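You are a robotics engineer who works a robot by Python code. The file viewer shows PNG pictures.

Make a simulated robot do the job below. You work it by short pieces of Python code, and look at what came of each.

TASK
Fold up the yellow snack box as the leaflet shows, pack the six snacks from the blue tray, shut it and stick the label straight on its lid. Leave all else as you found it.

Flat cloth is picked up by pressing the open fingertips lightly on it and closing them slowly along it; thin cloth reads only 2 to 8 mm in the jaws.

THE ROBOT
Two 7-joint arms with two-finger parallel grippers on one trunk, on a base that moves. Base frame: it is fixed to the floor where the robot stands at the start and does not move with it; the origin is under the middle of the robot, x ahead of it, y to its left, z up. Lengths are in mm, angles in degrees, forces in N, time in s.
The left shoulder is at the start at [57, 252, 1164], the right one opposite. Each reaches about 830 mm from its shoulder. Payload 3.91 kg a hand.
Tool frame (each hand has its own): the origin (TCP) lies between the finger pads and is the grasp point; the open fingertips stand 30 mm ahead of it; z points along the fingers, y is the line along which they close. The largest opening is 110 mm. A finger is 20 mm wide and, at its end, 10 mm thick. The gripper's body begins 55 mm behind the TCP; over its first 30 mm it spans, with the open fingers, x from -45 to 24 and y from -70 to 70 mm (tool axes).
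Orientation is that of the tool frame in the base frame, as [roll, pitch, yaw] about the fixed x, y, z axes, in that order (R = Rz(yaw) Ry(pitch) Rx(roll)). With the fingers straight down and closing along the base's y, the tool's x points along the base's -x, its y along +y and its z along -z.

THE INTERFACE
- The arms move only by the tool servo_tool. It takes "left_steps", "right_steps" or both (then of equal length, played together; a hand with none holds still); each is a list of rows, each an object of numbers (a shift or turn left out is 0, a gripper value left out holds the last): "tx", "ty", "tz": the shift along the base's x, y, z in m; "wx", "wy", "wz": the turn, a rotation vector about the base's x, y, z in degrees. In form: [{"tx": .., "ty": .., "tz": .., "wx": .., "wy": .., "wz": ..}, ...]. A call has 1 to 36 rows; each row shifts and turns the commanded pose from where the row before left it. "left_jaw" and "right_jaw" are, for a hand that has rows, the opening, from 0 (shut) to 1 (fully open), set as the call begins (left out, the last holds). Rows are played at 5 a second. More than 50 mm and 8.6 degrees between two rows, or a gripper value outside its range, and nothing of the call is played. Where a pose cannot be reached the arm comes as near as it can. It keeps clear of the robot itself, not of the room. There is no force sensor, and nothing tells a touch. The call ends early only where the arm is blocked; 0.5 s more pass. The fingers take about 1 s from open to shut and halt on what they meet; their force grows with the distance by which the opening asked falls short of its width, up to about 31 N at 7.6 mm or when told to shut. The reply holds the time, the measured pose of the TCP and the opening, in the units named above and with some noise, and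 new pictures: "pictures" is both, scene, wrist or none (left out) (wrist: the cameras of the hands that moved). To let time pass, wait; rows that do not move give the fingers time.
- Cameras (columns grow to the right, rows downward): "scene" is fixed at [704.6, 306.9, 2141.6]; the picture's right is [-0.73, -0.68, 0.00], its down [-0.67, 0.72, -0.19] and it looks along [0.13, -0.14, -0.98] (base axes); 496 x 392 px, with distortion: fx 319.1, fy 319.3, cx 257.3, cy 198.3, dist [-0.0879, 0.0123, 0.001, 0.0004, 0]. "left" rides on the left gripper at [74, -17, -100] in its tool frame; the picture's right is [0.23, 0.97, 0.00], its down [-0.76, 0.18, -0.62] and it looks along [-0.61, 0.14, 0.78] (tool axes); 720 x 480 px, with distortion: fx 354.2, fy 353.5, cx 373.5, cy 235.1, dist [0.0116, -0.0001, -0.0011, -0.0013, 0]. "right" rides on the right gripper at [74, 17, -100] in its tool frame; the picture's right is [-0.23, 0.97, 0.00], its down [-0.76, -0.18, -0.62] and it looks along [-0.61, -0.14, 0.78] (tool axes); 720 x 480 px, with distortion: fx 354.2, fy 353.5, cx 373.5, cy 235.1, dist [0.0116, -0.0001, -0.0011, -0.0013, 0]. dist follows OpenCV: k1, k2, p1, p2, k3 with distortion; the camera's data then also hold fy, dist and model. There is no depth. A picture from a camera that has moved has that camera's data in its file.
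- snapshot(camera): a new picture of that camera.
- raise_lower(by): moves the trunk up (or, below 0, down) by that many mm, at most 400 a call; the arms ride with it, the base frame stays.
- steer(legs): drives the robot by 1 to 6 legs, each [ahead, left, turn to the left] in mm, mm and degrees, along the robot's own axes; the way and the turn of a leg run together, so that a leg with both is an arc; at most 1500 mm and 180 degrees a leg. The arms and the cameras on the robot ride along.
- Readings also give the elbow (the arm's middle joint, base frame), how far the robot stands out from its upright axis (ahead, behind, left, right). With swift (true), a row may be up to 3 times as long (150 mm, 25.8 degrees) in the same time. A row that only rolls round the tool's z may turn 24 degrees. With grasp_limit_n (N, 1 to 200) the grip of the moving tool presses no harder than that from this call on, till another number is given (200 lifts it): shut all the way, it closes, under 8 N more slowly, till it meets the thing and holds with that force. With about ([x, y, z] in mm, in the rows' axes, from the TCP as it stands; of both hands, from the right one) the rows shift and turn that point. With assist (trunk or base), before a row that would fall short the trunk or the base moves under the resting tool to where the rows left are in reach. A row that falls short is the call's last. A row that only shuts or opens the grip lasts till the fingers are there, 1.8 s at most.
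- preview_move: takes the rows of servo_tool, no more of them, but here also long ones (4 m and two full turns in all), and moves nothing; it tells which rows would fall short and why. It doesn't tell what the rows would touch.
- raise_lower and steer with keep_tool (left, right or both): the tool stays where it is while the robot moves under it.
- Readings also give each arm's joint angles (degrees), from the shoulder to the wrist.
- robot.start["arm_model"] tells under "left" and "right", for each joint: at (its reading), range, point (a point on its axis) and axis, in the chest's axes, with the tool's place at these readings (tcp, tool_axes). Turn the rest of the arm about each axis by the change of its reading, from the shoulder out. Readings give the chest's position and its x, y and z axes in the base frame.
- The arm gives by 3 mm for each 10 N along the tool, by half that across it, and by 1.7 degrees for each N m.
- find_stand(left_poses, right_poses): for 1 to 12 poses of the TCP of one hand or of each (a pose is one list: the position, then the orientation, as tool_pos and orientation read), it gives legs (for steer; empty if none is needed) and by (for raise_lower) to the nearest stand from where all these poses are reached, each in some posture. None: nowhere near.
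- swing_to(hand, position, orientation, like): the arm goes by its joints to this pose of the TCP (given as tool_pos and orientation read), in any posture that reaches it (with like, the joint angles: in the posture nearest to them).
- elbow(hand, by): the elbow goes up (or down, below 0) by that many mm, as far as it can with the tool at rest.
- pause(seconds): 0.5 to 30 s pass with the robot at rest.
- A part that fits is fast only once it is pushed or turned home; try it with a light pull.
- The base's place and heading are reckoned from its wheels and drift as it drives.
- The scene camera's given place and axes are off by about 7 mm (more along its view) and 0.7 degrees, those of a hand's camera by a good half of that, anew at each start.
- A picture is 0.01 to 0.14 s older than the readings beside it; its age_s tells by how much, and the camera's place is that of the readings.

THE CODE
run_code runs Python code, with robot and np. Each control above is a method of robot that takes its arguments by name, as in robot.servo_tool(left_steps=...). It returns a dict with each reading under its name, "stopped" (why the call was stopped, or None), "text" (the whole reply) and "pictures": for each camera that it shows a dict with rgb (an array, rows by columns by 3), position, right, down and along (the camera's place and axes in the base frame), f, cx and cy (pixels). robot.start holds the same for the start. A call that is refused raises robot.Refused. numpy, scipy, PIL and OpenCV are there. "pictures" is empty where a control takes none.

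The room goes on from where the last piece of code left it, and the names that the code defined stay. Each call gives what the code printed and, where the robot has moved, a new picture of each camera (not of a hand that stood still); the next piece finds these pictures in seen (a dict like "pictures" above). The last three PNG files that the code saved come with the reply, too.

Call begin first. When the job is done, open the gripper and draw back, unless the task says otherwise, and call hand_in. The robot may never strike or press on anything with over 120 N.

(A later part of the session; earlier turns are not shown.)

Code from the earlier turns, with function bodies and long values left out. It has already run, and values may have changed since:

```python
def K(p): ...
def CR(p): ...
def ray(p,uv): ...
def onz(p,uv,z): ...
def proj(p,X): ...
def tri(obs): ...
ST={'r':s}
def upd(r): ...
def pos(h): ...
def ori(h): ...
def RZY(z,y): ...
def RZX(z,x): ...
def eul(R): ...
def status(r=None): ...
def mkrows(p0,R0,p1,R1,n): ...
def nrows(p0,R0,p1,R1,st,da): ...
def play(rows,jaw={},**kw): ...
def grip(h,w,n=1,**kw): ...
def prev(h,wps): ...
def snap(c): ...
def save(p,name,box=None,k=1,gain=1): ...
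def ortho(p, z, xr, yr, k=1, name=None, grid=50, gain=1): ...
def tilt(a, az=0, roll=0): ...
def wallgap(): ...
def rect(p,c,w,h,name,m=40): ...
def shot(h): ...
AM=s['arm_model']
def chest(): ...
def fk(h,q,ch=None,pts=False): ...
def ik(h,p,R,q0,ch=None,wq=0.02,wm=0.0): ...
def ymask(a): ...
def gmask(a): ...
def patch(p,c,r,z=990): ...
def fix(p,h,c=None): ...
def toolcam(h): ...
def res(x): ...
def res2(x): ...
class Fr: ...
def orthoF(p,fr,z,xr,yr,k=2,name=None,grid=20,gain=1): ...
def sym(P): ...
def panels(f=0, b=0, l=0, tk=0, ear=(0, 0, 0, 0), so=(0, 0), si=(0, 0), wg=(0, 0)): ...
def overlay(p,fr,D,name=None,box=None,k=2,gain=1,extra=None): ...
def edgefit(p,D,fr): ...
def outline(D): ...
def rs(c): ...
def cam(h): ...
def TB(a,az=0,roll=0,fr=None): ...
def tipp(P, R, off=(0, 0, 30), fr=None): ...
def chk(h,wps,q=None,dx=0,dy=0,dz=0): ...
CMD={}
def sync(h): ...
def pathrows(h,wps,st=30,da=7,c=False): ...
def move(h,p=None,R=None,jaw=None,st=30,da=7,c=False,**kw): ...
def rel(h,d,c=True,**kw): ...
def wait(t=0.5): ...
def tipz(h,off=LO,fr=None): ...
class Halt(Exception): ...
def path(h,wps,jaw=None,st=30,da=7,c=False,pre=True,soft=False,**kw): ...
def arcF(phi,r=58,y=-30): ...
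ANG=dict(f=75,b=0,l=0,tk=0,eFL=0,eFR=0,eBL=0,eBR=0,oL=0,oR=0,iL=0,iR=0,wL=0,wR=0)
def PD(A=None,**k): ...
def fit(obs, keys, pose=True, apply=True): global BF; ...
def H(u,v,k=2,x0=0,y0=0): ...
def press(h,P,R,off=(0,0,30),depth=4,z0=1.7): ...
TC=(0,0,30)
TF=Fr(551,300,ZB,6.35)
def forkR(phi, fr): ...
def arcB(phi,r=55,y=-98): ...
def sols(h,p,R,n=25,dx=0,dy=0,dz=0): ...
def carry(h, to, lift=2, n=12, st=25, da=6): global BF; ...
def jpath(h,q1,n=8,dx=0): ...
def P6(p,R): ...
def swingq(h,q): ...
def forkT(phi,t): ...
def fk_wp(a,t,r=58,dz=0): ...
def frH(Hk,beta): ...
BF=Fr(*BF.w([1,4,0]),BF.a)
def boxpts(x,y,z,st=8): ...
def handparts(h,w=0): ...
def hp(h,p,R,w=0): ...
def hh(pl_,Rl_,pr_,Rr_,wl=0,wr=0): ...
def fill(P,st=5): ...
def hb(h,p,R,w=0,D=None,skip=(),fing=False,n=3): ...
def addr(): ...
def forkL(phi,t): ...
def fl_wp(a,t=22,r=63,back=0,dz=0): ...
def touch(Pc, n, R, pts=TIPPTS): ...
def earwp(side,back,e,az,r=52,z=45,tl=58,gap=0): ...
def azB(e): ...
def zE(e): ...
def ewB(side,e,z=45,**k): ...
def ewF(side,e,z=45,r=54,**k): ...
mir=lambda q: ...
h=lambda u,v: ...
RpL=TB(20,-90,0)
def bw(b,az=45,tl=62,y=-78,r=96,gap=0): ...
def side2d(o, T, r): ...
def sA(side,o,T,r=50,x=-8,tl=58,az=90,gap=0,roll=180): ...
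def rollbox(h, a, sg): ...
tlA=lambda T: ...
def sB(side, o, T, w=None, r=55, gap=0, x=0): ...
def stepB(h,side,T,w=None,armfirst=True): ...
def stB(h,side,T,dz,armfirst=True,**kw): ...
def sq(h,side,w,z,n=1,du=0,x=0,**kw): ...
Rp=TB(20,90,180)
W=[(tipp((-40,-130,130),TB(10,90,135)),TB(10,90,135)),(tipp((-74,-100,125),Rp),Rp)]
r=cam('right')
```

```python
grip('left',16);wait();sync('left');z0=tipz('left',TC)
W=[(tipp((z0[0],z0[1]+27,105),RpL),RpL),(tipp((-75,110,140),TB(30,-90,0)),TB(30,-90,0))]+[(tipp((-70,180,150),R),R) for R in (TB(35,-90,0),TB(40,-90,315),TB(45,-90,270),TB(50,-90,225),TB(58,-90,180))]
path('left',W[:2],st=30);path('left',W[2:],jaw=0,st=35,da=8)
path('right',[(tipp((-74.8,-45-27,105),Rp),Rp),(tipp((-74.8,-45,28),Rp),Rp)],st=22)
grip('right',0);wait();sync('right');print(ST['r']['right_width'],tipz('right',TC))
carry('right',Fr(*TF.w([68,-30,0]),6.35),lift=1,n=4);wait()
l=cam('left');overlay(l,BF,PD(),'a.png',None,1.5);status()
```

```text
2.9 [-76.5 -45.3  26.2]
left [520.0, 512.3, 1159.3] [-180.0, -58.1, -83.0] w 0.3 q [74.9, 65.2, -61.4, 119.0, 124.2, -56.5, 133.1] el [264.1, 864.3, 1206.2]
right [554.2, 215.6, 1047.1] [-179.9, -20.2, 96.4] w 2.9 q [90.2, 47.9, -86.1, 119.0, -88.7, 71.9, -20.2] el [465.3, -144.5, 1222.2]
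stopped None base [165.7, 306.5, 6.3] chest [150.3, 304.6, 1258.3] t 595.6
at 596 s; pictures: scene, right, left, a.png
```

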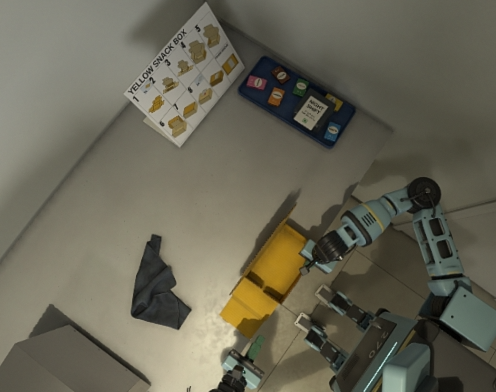

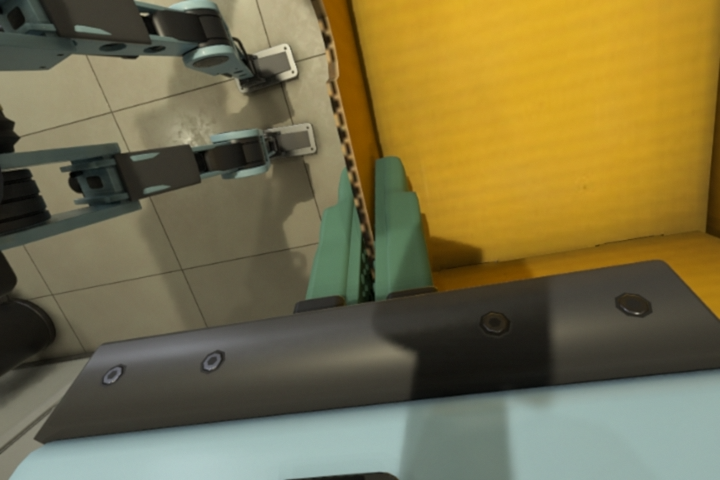

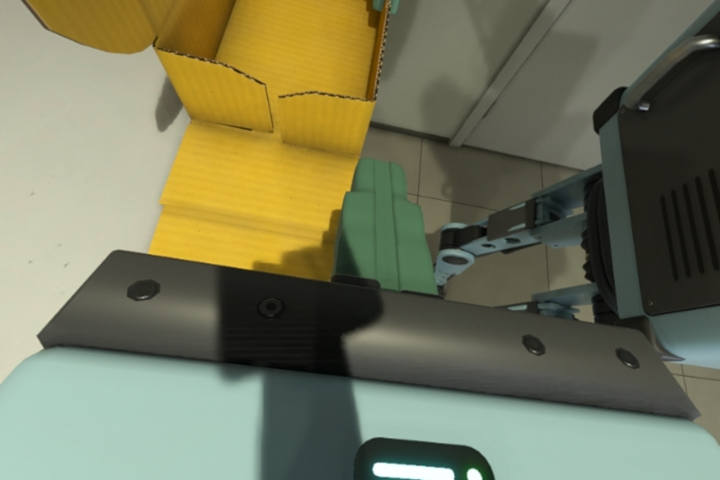

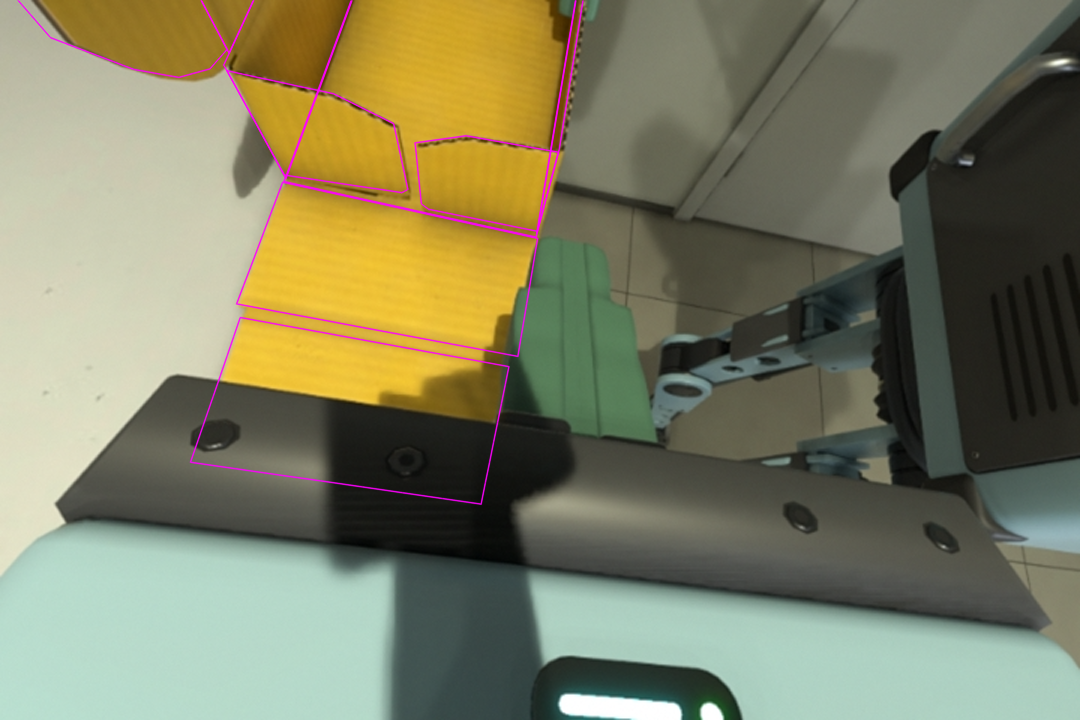

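```python
fit([(l,'eBL',5,h(231,70)),(l,'eBL',3,h(399,127)),(l,'eFL',3,h(418,145)),(l,'eFL',5,h(562,151)),(l,'oL',2,h(240,304)),(l,'oL',1,h(518,356)),(l,'wL',4,h(70,43))],['b','eBL','eFL','f'])
RA=TB(58,-90,180);RV=TB(0,0,0)
W=[(tipp((-5,297,70),RA),RA),(tipp((-5,297,10),RA),RA)]
chk('left',W+[sA('L',o,T,x=-5,tl=tlA(T)) for o,T in [(45,18),(90,27),(90,110)]])
print([hh(*sA('L',90,T,x=-5,tl=tlA(T)),pos('right'),ori('right'),0,3) for T in (27,64,110)],hh(*sB('L',90,110,90)[0],pos('right'),ori('right'),90,3))
path('left',W,st=30);wait();sync('left');print(tipz('left',TC))
HOLD=CMD['right'];rollbox('right',5,-1);wait()
l=cam('left');overlay(l,BF,PD(),'a.png',None,1.5)
```

```text
shift [ 0.2 -0.4  0.4] {'b': 88.6, 'eBL': 92.9, 'eFL': 86.8, 'f': 89.1} res [ 0.7  0.7 -0.2 -0.  -0.2 -0.   0.1  0.1 -0.7  0.   0.5 -0.4 -0.2 -0.3]
l [ 57.  59. -47.  97. 123. -70. 113.] err 0.0 0.0 elbow [ 267.  847. 1147.] wrist [ 561.  757. 1179.]
l [ 47.  55. -42.  93. 117. -71. 108.] err 0.0 0.0 elbow [ 262.  832. 1108.] wrist [ 561.  757. 1119.]
l [ 63.  50. -50. 103. 114. -66. 129.] err 0.0 0.0 elbow [ 314.  818. 1137.] wrist [ 571.  665. 1209.]
l [ 77.  39. -64. 104. 107. -56. 144.] err 0.1 0.0 elbow [ 382.  772. 1166.] wrist [ 585.  552. 1240.]
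l [ 88.  28. -79.  99.  95. -64. 157.] err 0.1 0.0 elbow [ 430.  720. 1208.] wrist [ 595.  462. 1243.]
[(84, 'fing', 'cam'), (76, 'fing', 'cam'), (55, 'cam', 'cam')] (21, 'body', 'cam')
[ -2.9 296.4   9.7]
at 601 s; pictures: scene, right, left, a.png
```

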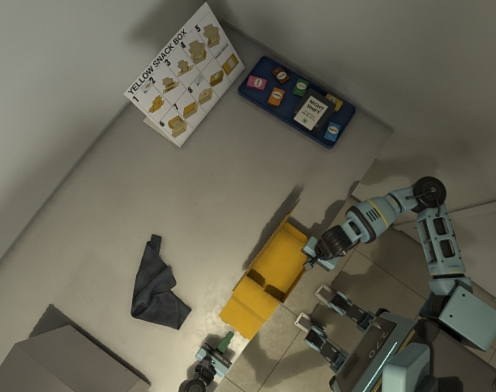

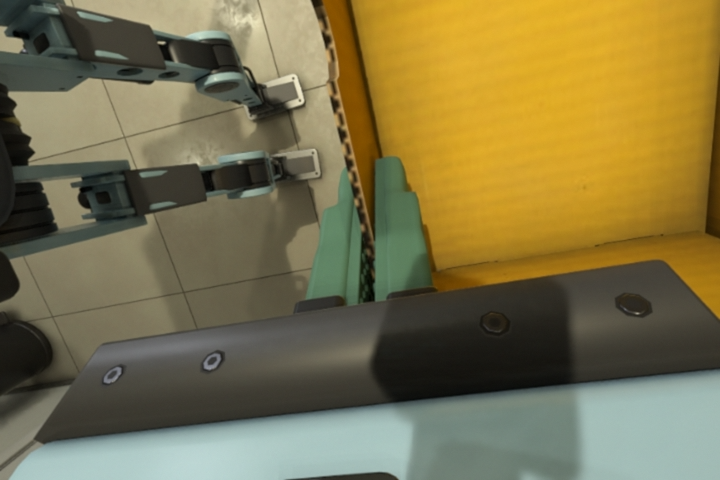

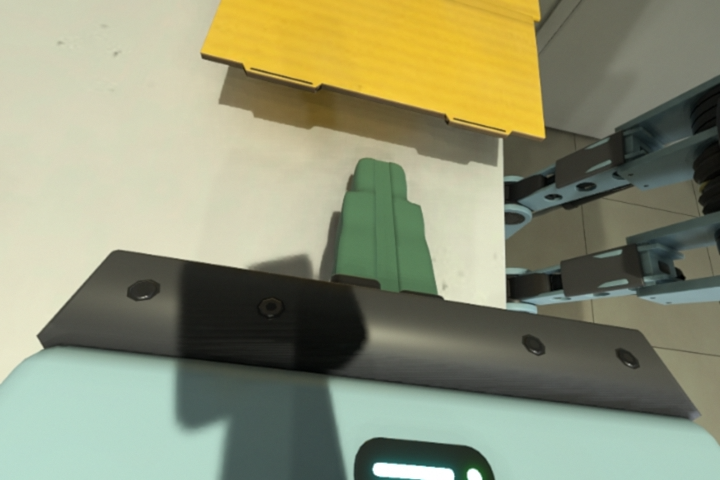

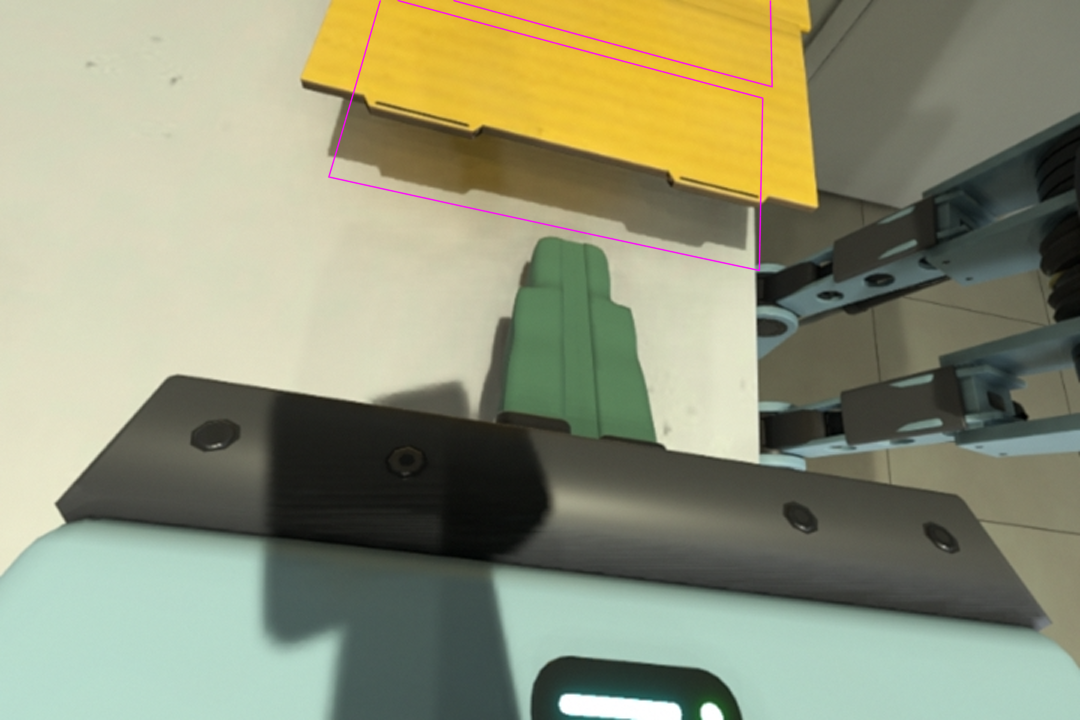

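```python
path('left',[(tipp((-5,262,11),RA),RA),(tipp((-5,250,14),RA),RA)],c=True,st=8)
rollbox('right',0,-1)
S=[(13,6),(20,9),(28,12),(36,15),(45,18),(53,19),(61,20),(69,22),(77,24)]
path('left',[sA('L',o,T,x=-5) for o,T in S],c=True,st=12);wait()
l=cam('left');overlay(l,BF,PD(oL=77,iL=24),'a.png',None,1.5)
S=[(84,25),(90,27),(90,40),(90,52),(90,64),(90,74)]
path('left',[sA('L',o,T,x=-5,tl=tlA(T)) for o,T in S],c=True,st=12);wait()
l=cam('left');overlay(l,BF,PD(oL=90,iL=74),'b.png',None,1.5)
for T,w in ((110,90),(120,58),(140,45),(165,27)): print(T,[hh(*sB('L',90,T,w,x=x)[0],pos('right'),ori('right'),w,3) for x in (0,8)])
```

```text
110 [(22, 'body', 'cam'), (27, 'body', 'cam')]
120 [(13, 'body', 'cam'), (20, 'body', 'cam')]
140 [(15, 'body', 'cam'), (22, 'body', 'cam')]
165 [(25, 'body', 'cam'), (30, 'body', 'cam')]
at 612 s; pictures: scene, right, left, a.png, b.png
```

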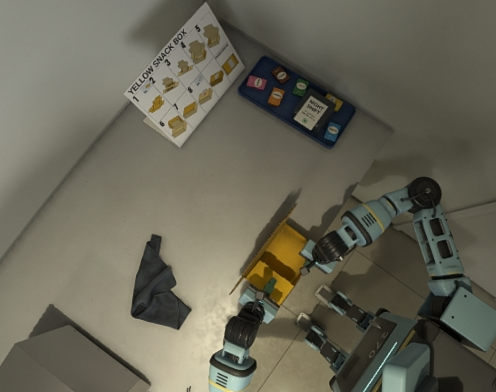

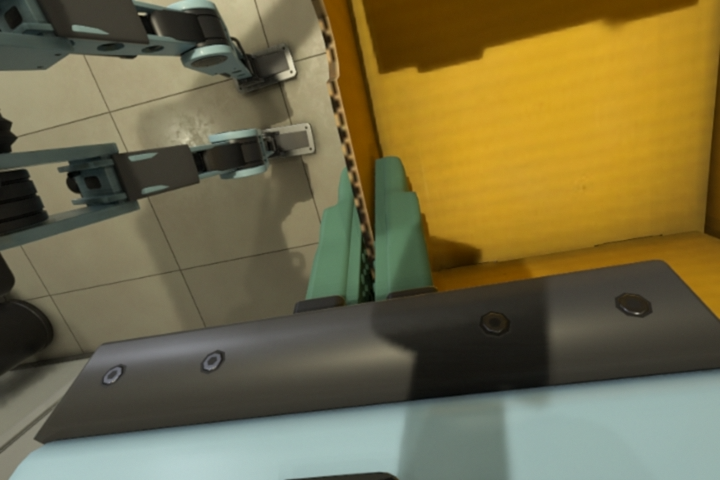

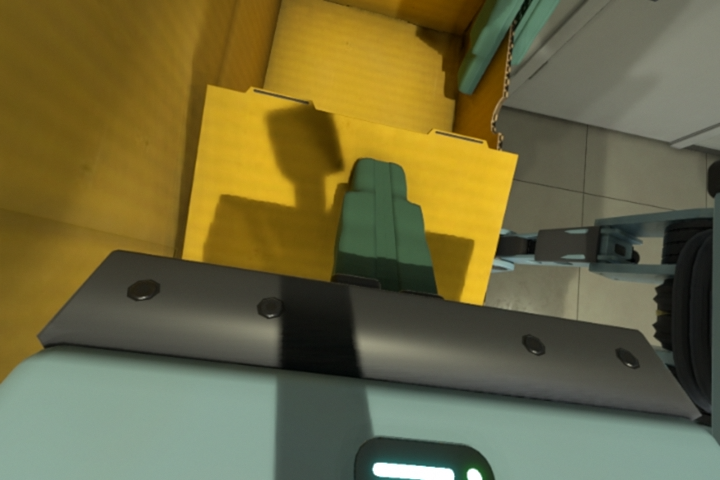

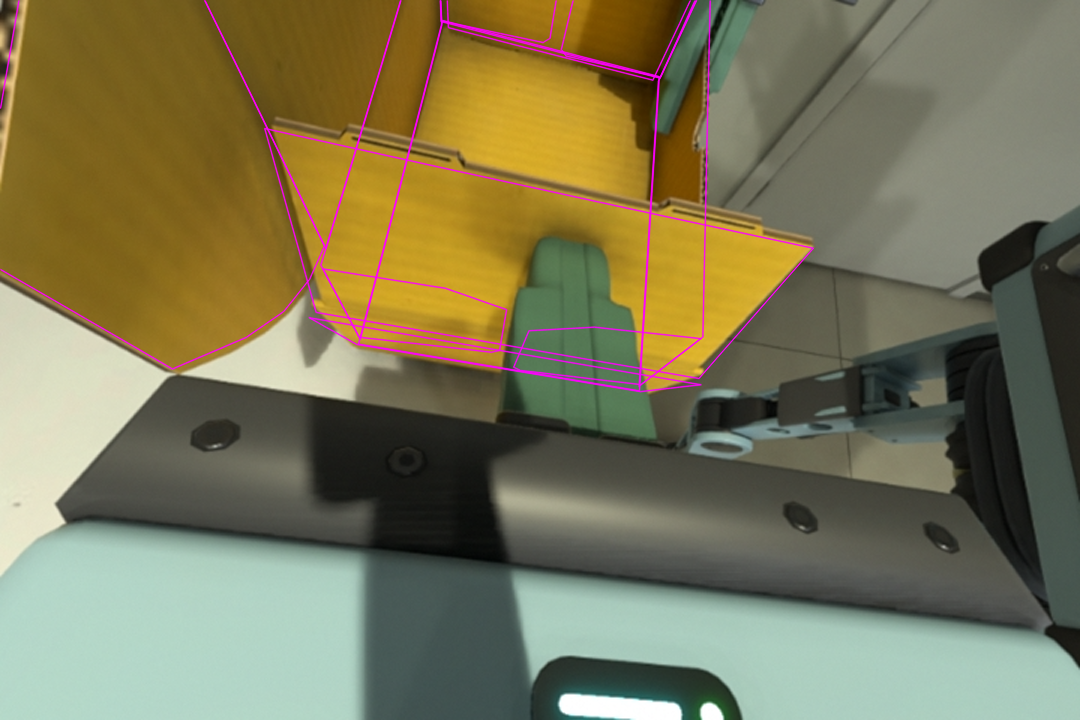

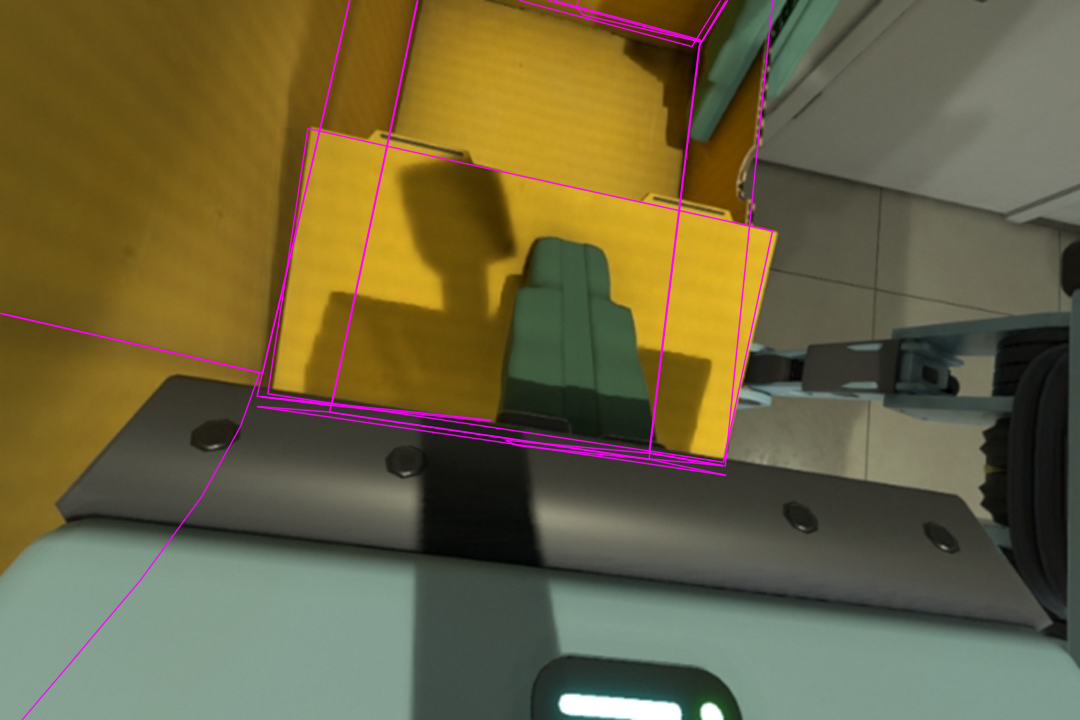

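```python
S=[(90,84),(90,94),(90,102),(90,110)]
path('left',[sA('L',o,T,x=-5,tl=tlA(T)) for o,T in S],c=True,st=8);wait()
l=cam('left');overlay(l,BF,PD(oL=90,iL=110),'a.png',None,1.5)
S=[(85,102),(80,95),(74,87),(68,79),(62,70),(56,62)]
path('left',[sA('L',o,T,x=-5,tl=tlA(T)) for o,T in S]+[sA('L',56,62,x=-5,tl=45,gap=35)],c=True,st=12);wait()
lA=cam('left');ANG.update(oL=65,iL=71);overlay(lA,BF,PD(),'b.png',None,1.5)
grip('right',14);rel('right',BF.R.apply([0,-22,1]),st=12);grip('right',0);wait();sync('right');print(ST['r']['right_width'],tipz('right',TC))
W=[(tipp((-5,200,165),TB(30,-90,210)),TB(30,-90,210)),(tipp((-5,200,165),TB(15,-90,240)),TB(15,-90,240)),(tipp((0,200,160),RV),RV)]
chk('left',W+[(tipp((0,110,60),RV),RV),(tipp((0,110,12),RV),RV)])
```

```text
2.6 [-75.9 -66.4  28.7]
l [101.  45. -78. 102. 111. -78. 118.] err 0.0 0.0 elbow [ 370.  798. 1275.] wrist [ 581.  585. 1348.]
l [111.  38. -87.  99. 108. -85.  93.] err 0.0 0.0 elbow [ 393.  766. 1318.] wrist [ 587.  532. 1370.]
l [118.  29. -97.  95. 108. -91.  65.] err 0.0 0.0 elbow [ 413.  722. 1357.] wrist [ 599.  476. 1372.]
l [107.  16. -99.  89.  98. -84.  73.] err 0.0 0.0 elbow [ 458.  654. 1300.] wrist [ 609.  387. 1272.]
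l [101.  16. -99.  89.  93. -82.  73.] err 0.0 0.0 elbow [ 461.  654. 1266.] wrist [ 609.  387. 1224.]
at 621 s; pictures: scene, right, left, a.png, b.png
```

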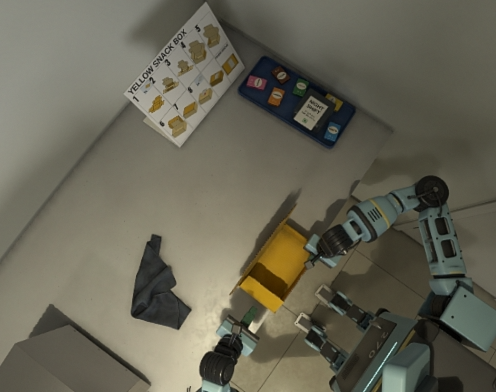

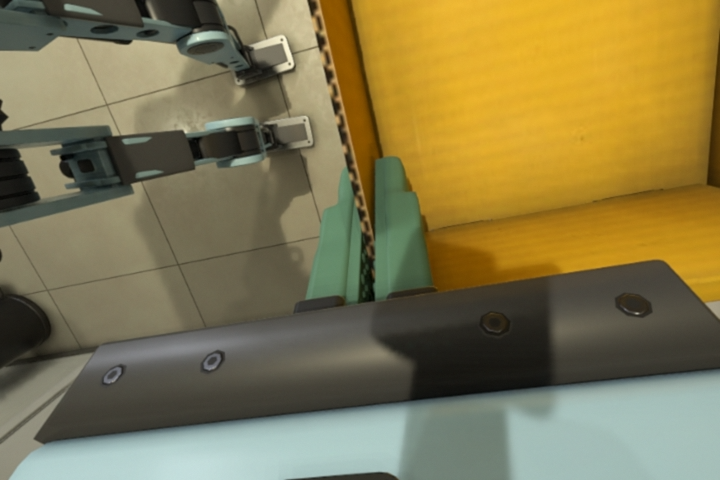

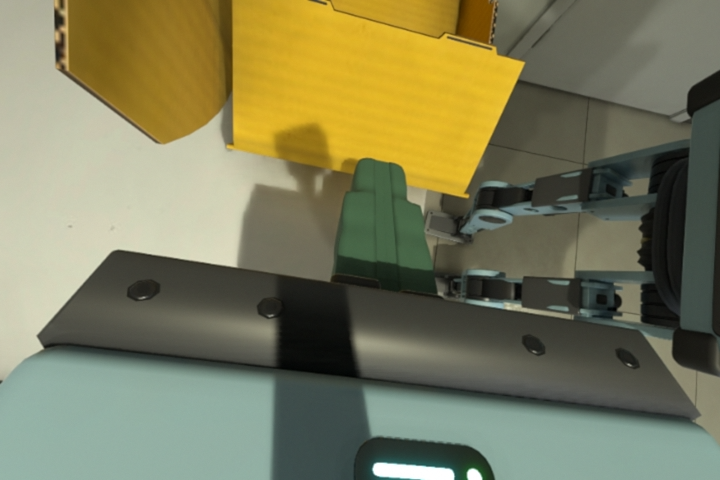

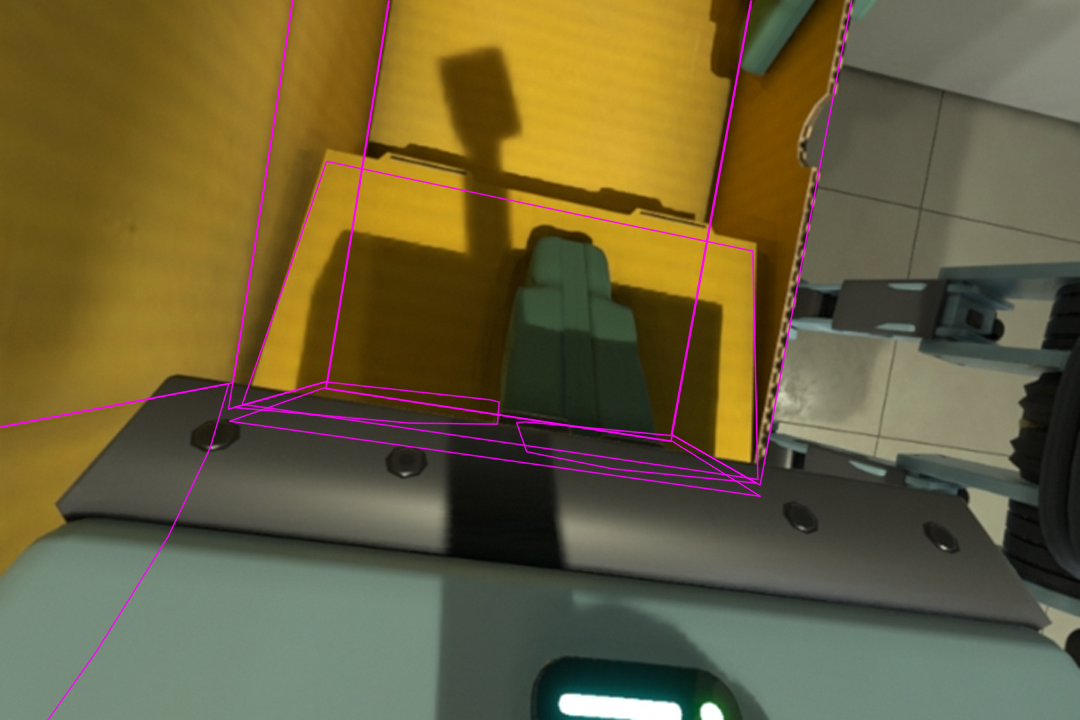

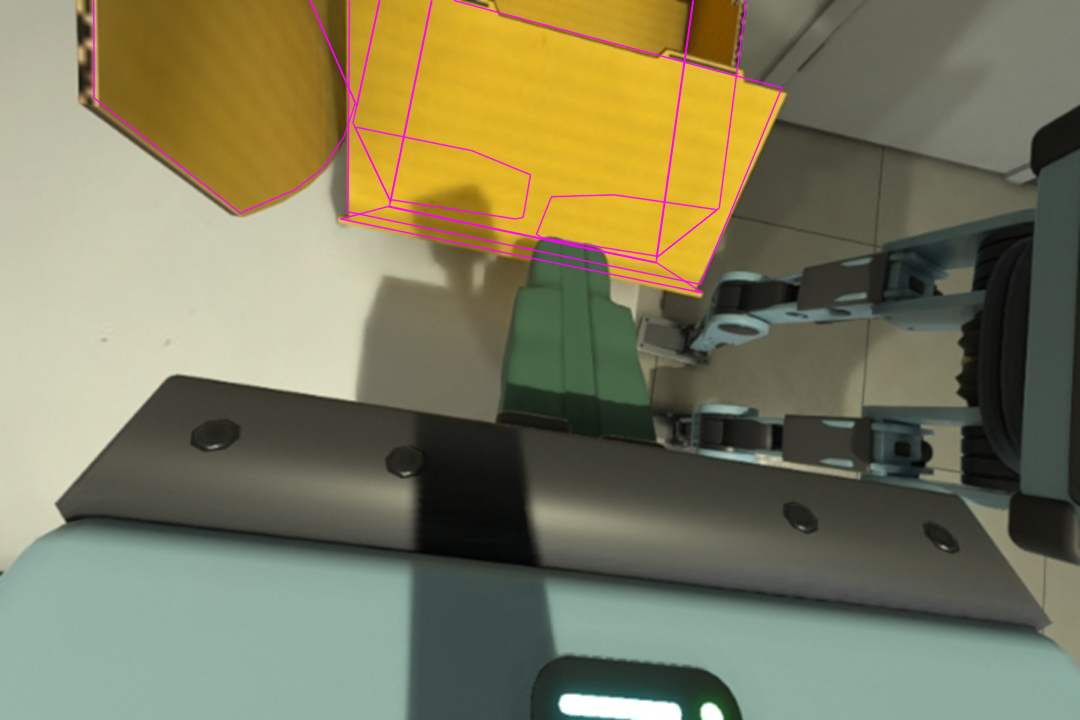

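```python
RV=TB(0,0,0)
path('left',W,st=30);grip('left',90);wait();sync('left')
S=[(65,71),(71,78),(77,85),(83,92),(89,99),(90,108),(90,114),(90,120)]
path('left',[sB('L',65,71,90,gap=25)[0]],st=25)
path('left',[sB('L',o,T,90)[0] for o,T in S],c=True,st=8);wait()
l=cam('left');overlay(l,BF,PD(oL=90,iL=120),'a.png',None,1.5);print(pos('left')-CMD['left'][0])
print(hh(*sB('L',90,120,58)[0],pos('right'),ori('right'),58,3))
```

```text
[-1.5 -1.6  0. ]
(31, 'body', 'cam')
at 632 s; pictures: scene, left, a.png
```

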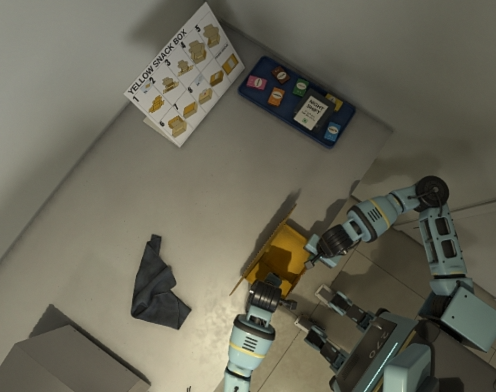

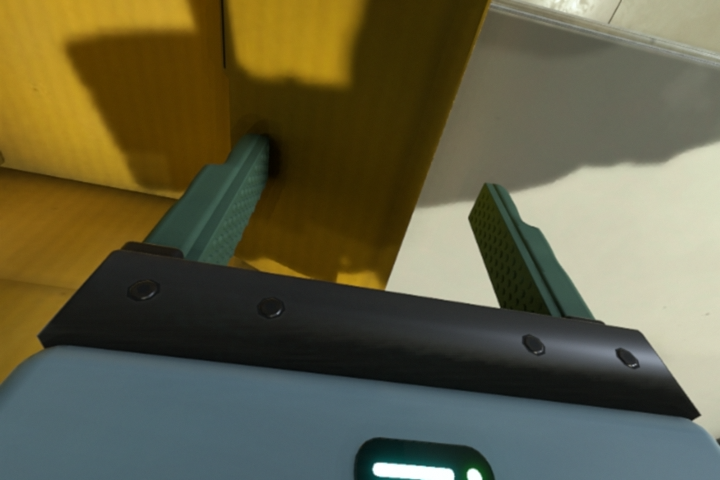

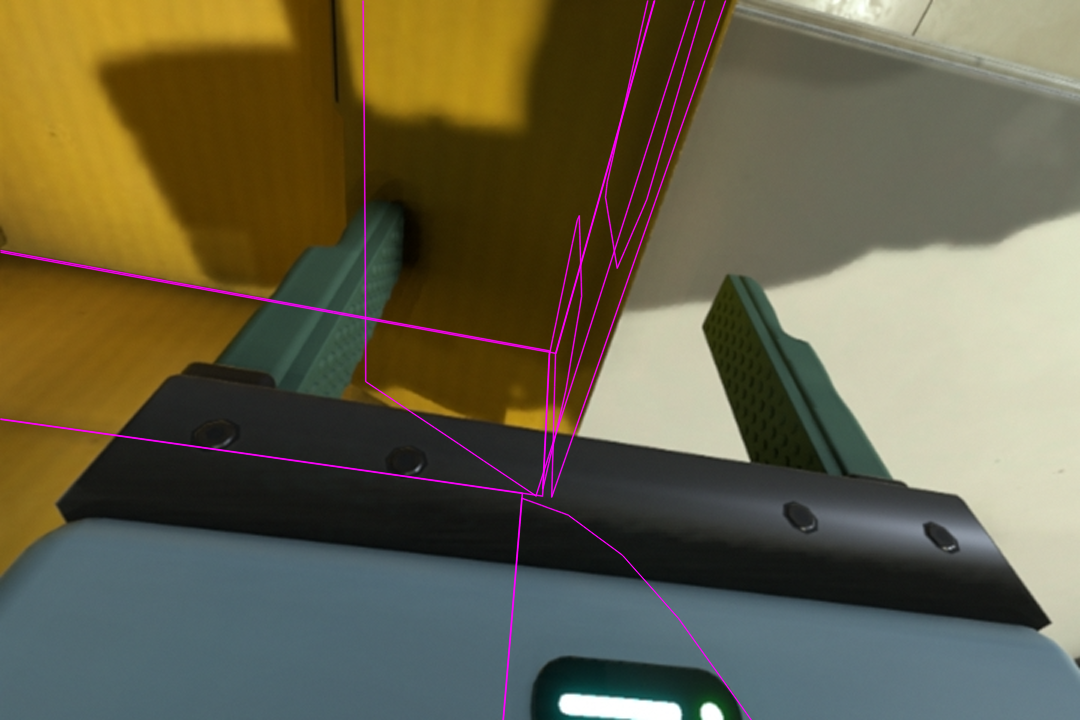

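```python
for w in (82,74,66,58): stepB('left','L',120,w,False)
for T in (128,136,143,150,156):
    w=stepB('left','L',T);print(T,round(w,1),ST['r']['left_width'],BF.l(pos('left')).round(1))
sq('left','L',36,14);sq('left','L',31,12);sq('left','L',27,13)
l=cam('left');overlay(l,BF,PD(oL=90,iL=166),'a.png',(220,0,520,300),3)
sq('left','L',23,14.5);sq('left','L',19,16);sq('left','L',15,16.5)
l=cam('left');overlay(l,BF,PD(oL=90,iL=176),'b.png',(220,0,520,300),3)
```

```text
128 52.4 53.5 [ 0.6 89.5 78. ]
136 47.6 47.6 [-0.2 93.  72.2]
143 42.7 43.1 [ 0.1 94.9 65.9]
150 37.4 37.5 [ 0.7 97.5 62.8]
156 32.4 32.4 [ -0.3 101.7  59.1]
w 36 36.7 cmd [ 0.  97.3 44. ] is [-0.9 98.5 45.1] other [-76.1 -67.7  27.4]
w 31 32.2 cmd [ 0.  99.8 42. ] is [ -1.  100.2  42.5] other [-75.2 -68.   27.4]
w 27 29.2 cmd [  0.  101.8  43. ] is [ -1.  102.1  43.2] other [-75.  -68.2  27.2]
w 23 26.8 cmd [ -0.  103.8  44.5] is [ -0.3 104.3  44.4] other [-75.  -67.5  27.6]
w 19 23.4 cmd [  0.  105.8  46. ] is [ -0.3 106.1  46.2] other [-75.1 -67.4  27.7]
w 15 20.8 cmd [ -0.  107.8  46.5] is [ -1.3 107.8  46.6] other [-75.5 -66.4  27.9]
at 650 s; pictures: scene, left, a.png, b.png
```

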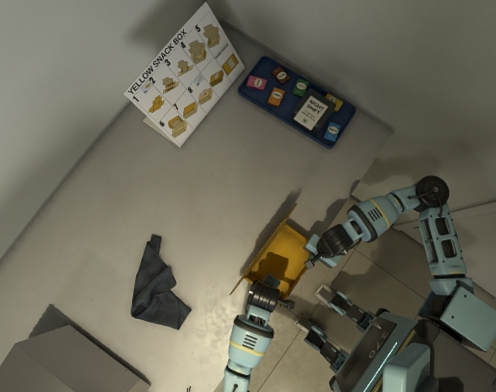

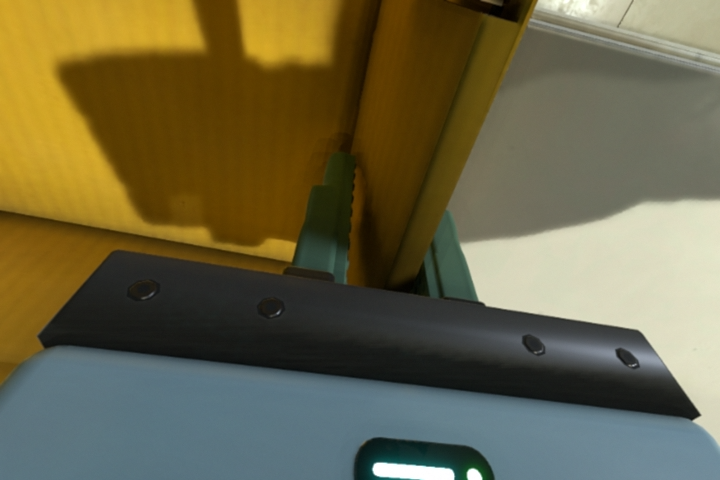

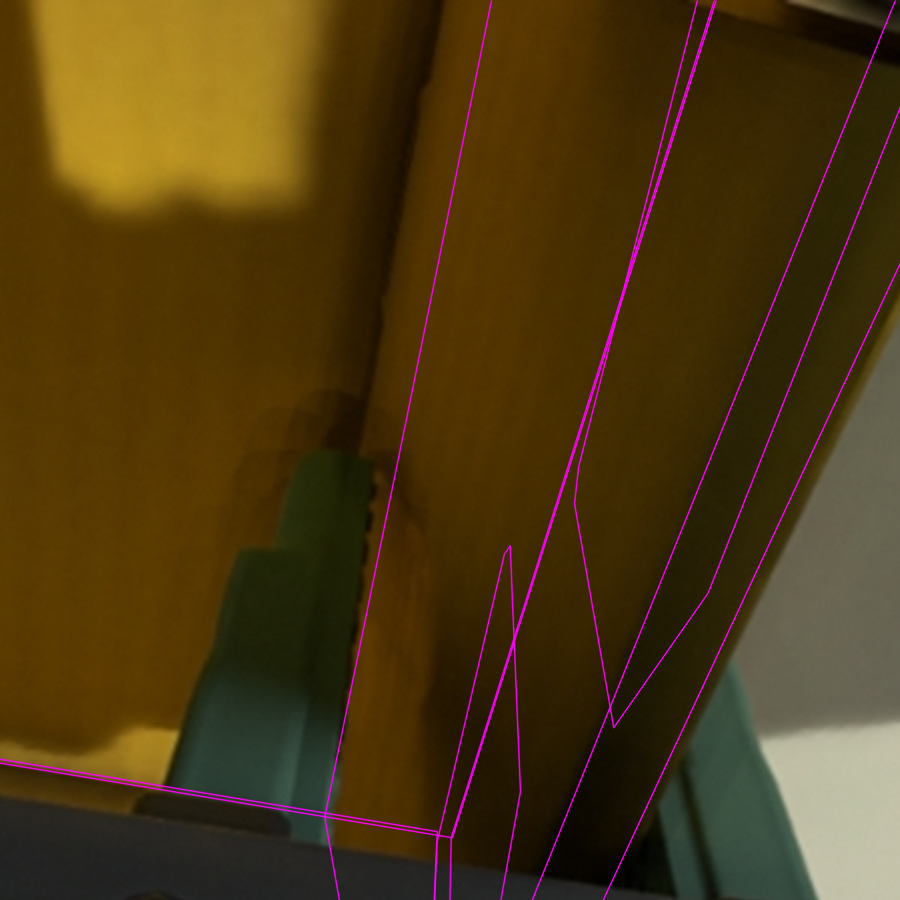

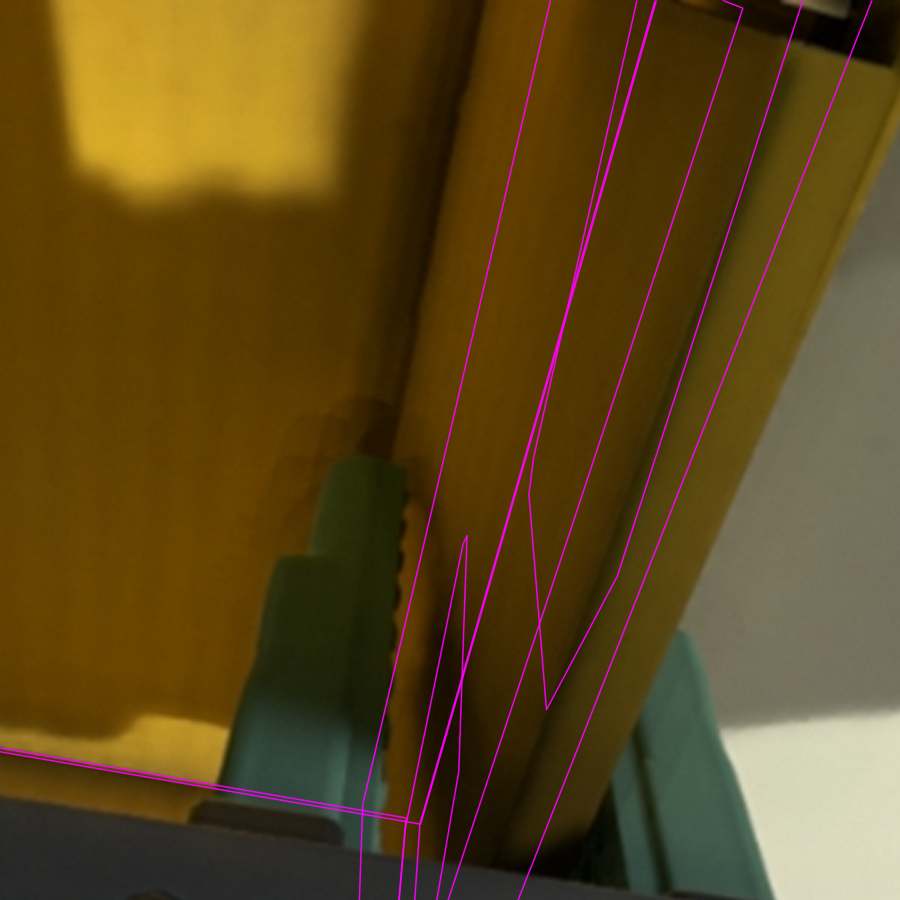

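```python
move('left',tipp((0,109,17.5),RV),RV,jaw=0,c=True,st=12);wait(1)
print(ST['r']['left_width'],BF.l(pos('left')),tipz('right',TC))
l=cam('left');overlay(l,BF,PD(oL=90,iL=180),'a.png',(220,0,520,300),3,1.4)
```

```text
9.2 [  0.3 111.1  46.3] [-74.8 -67.3  28.1]
at 653 s; pictures: scene, left, a.png
```

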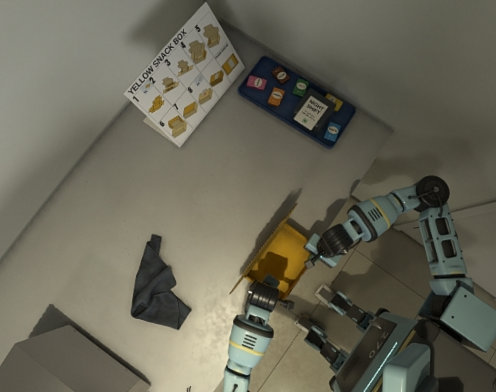

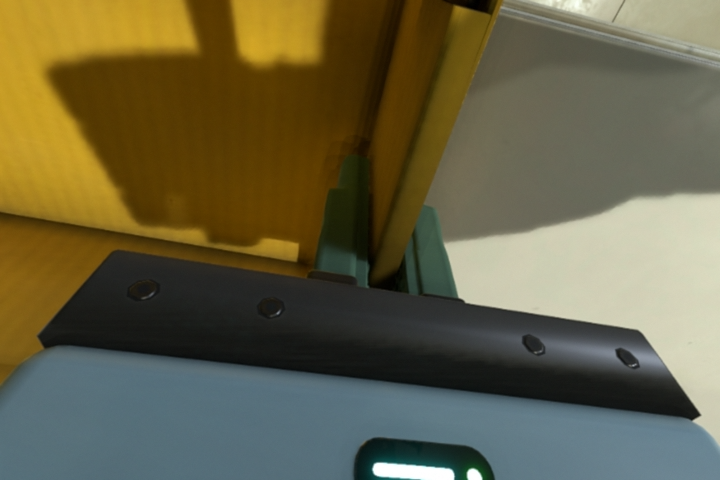

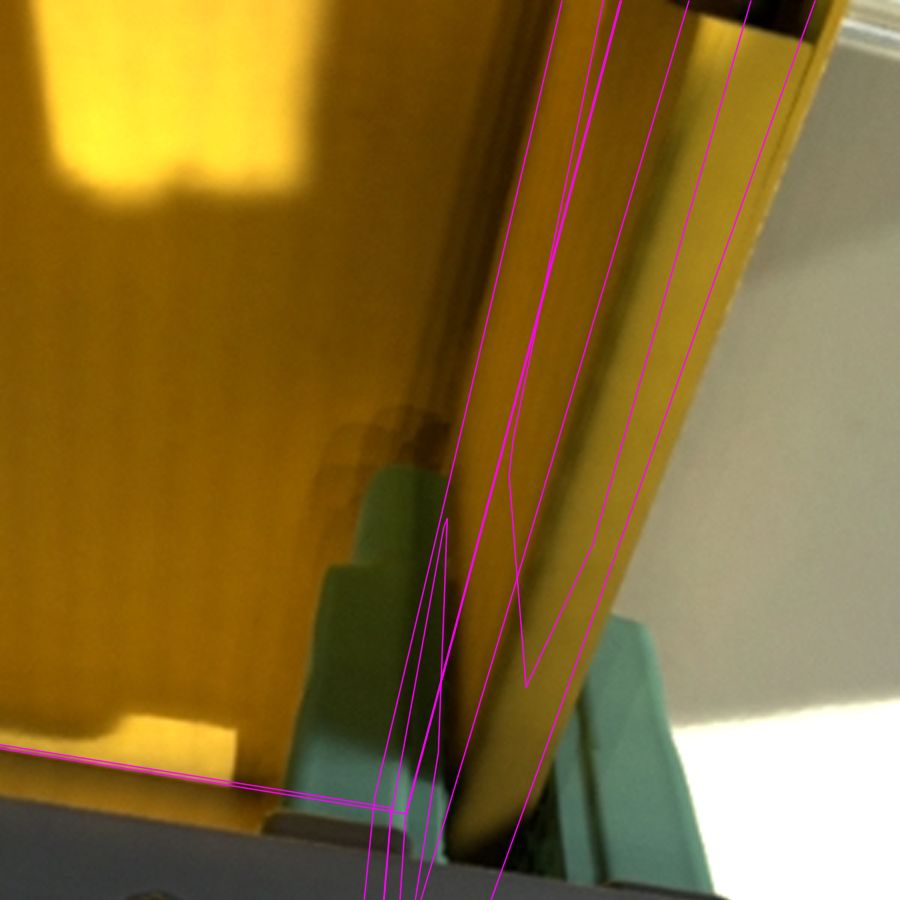

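```python
rel('left',BF.R.apply([0,-1,-2.5]),st=3);wait();print(ST['r']['left_width'],BF.l(pos('left')),tipz('right',TC))
l=cam('left');save(l,'a.png',(330,0,450,160),6,2.5)
grip('left',16);wait();grip('left',40);wait(1.5)
l=cam('left');save(l,'b.png',(330,0,450,160),6,2.5);overlay(l,BF,PD(oL=90,iL=180),'c.png',(220,0,520,300),3,1.4);print(ST['r']['left_width'],BF.l(pos('left')))
```

```text
8.7 [  0.1 109.8  45. ] [-75.  -67.7  27.6]
40.3 [ -0.7 108.6  45.6]
at 658 s; pictures: scene, left, a.png, b.png, c.png
```

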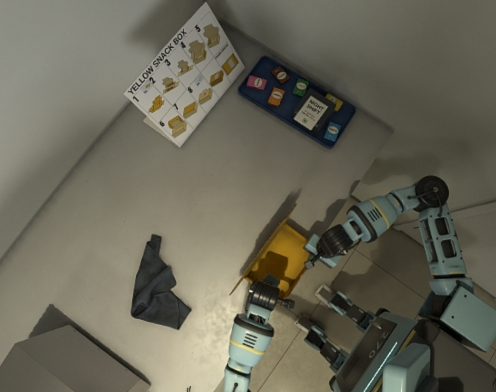

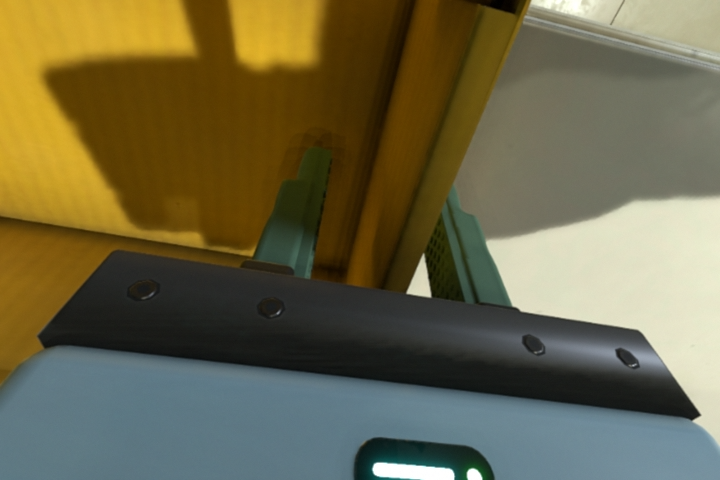

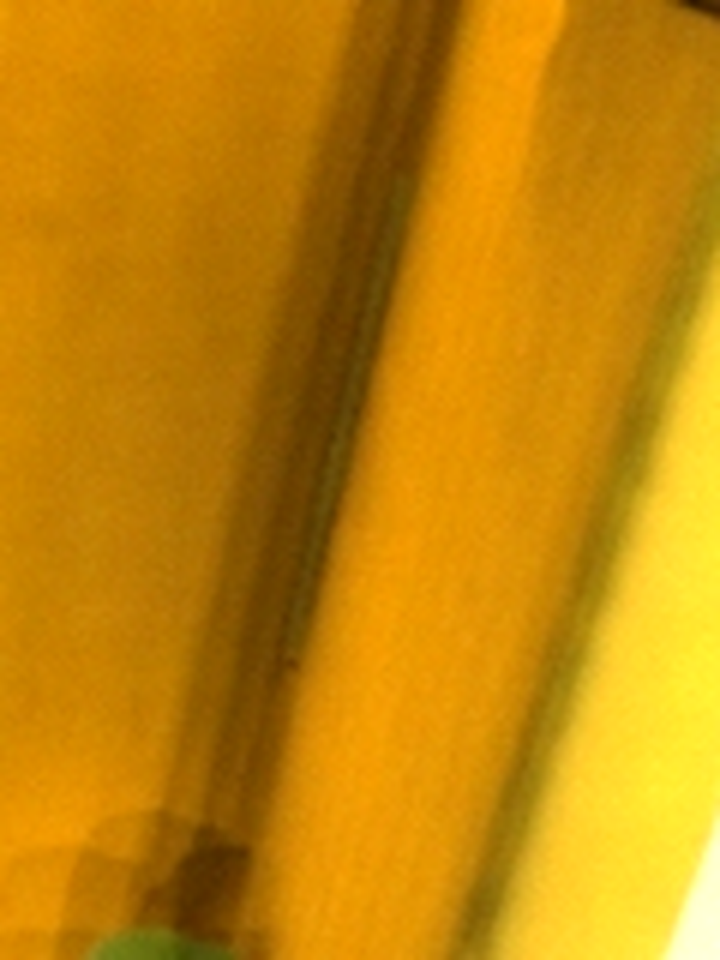

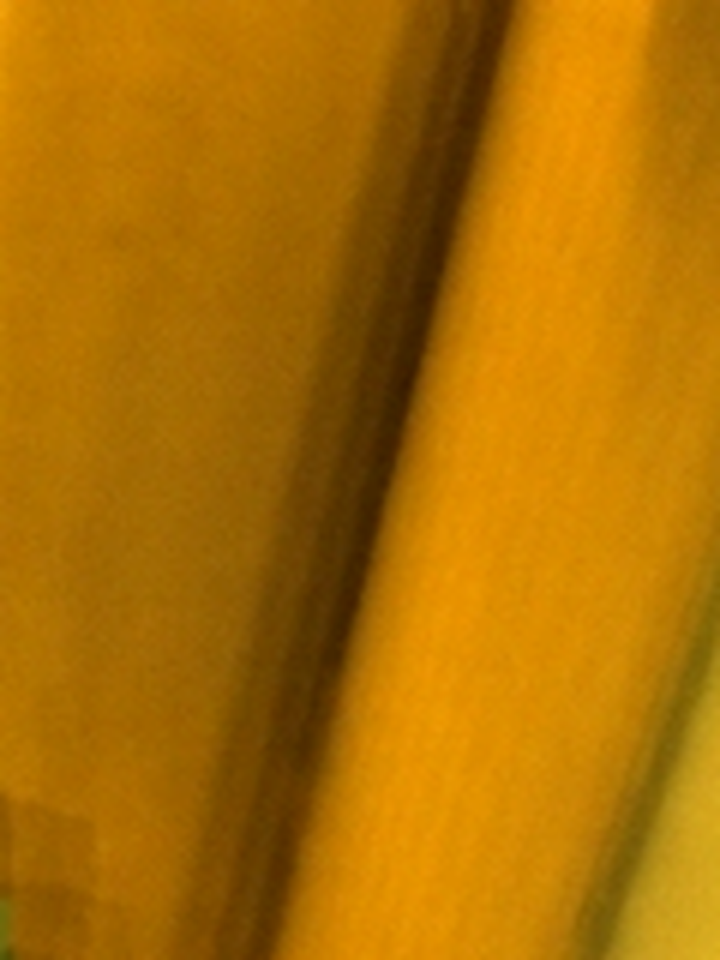

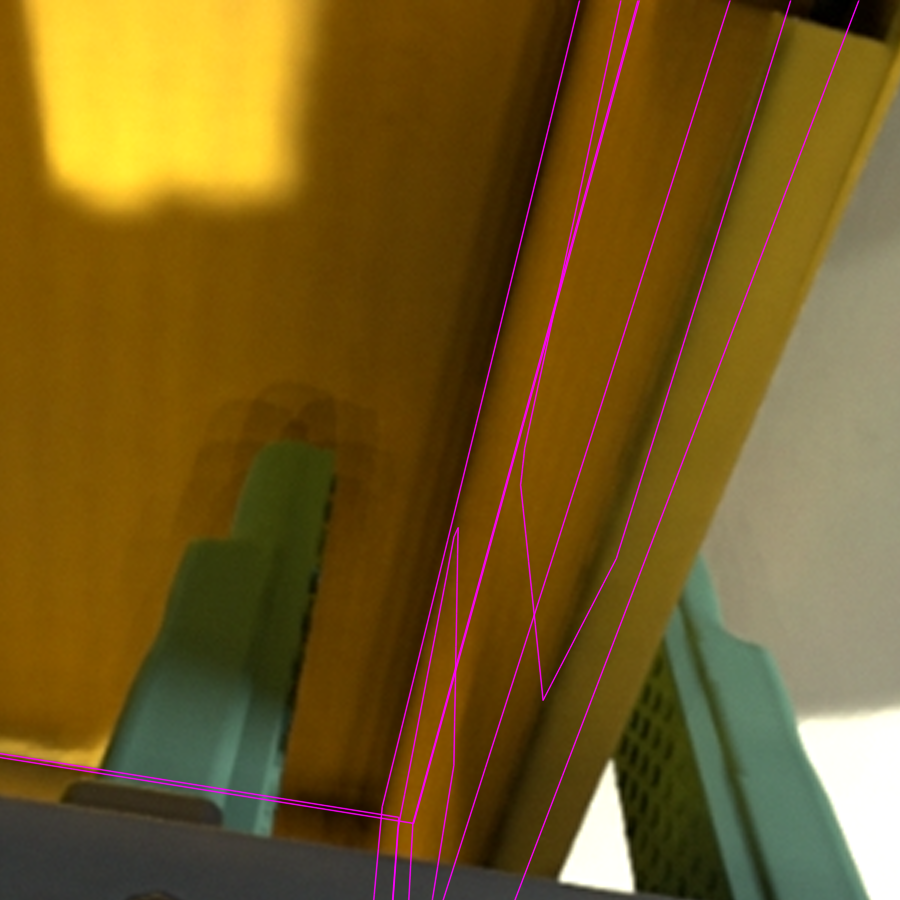

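```python
ANG.update(oL=89,iL=181)
sync('left');rel('left',[0,0,100],st=25);wait()
print(ST['r']['text'])
s=fix(snap('scene'),'scene');ortho(s,990,(0,1400),(-600,1000),0.6,'a.png',100,1.4)
l=cam('left');overlay(l,BF,PD(),'b.png',None,1.5)
print(AM['right'].keys());print(AM['right']['point'],AM['right']['at'],AM['right']['tcp'])
```

```text
clock: 660.1
left_tool_pos: [609.8, 386.5, 1138.1]
left_orientation: [179.9, 0.2, -173.3]
left_width: 40.3
left_joint angles: [102.7, 15.7, -83.6, 88.2, 93.8, -97.7, 73.3]
left_elbow: [460.5, 656.1, 1286.3]
right_tool_pos: [555.6, 192.1, 1049.3]
right_orientation: [179.9, -20.1, 96.6]
right_width: 2.6
right_joint angles: [90.9, 51.7, -86.6, 119.9, -87.4, 71.6, -23.4]
right_elbow: [448.7, -159.2, 1227.9]
trunk travel left (down, up): [-510.0, 5.0]
robot x, y, heading: [165.7, 306.5, 6.3]
stands out: [498.0, 280.0, 378.0, 560.0]
chest position: [150.8, 303.0, 1258.0]
chest axes: [[0.9834, 0.1092, -0.1447], [-0.1104, 0.9939, 0.0], [0.1438, 0.016, 0.9895]]
dict_keys(['at', 'range', 'point', 'axis', 'slides', 'tcp', 'tool_axes'])
[[20.0, -182.0, 0.0], [20.0, -252.0, 0.0], [102.5, -270.0, 53.2], [295.2, -283.5, 186.9], [332.6, -203.6, 239.6], [359.9, -13.2, 321.2], [382.3, -13.2, 271.0]] [122.83, 10.38, -74.91, 81.25, -83.73, 107.65, -107.02] [437.5, -13.2, 147.8]
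at 661 s; pictures: scene, left, a.png, b.png
```

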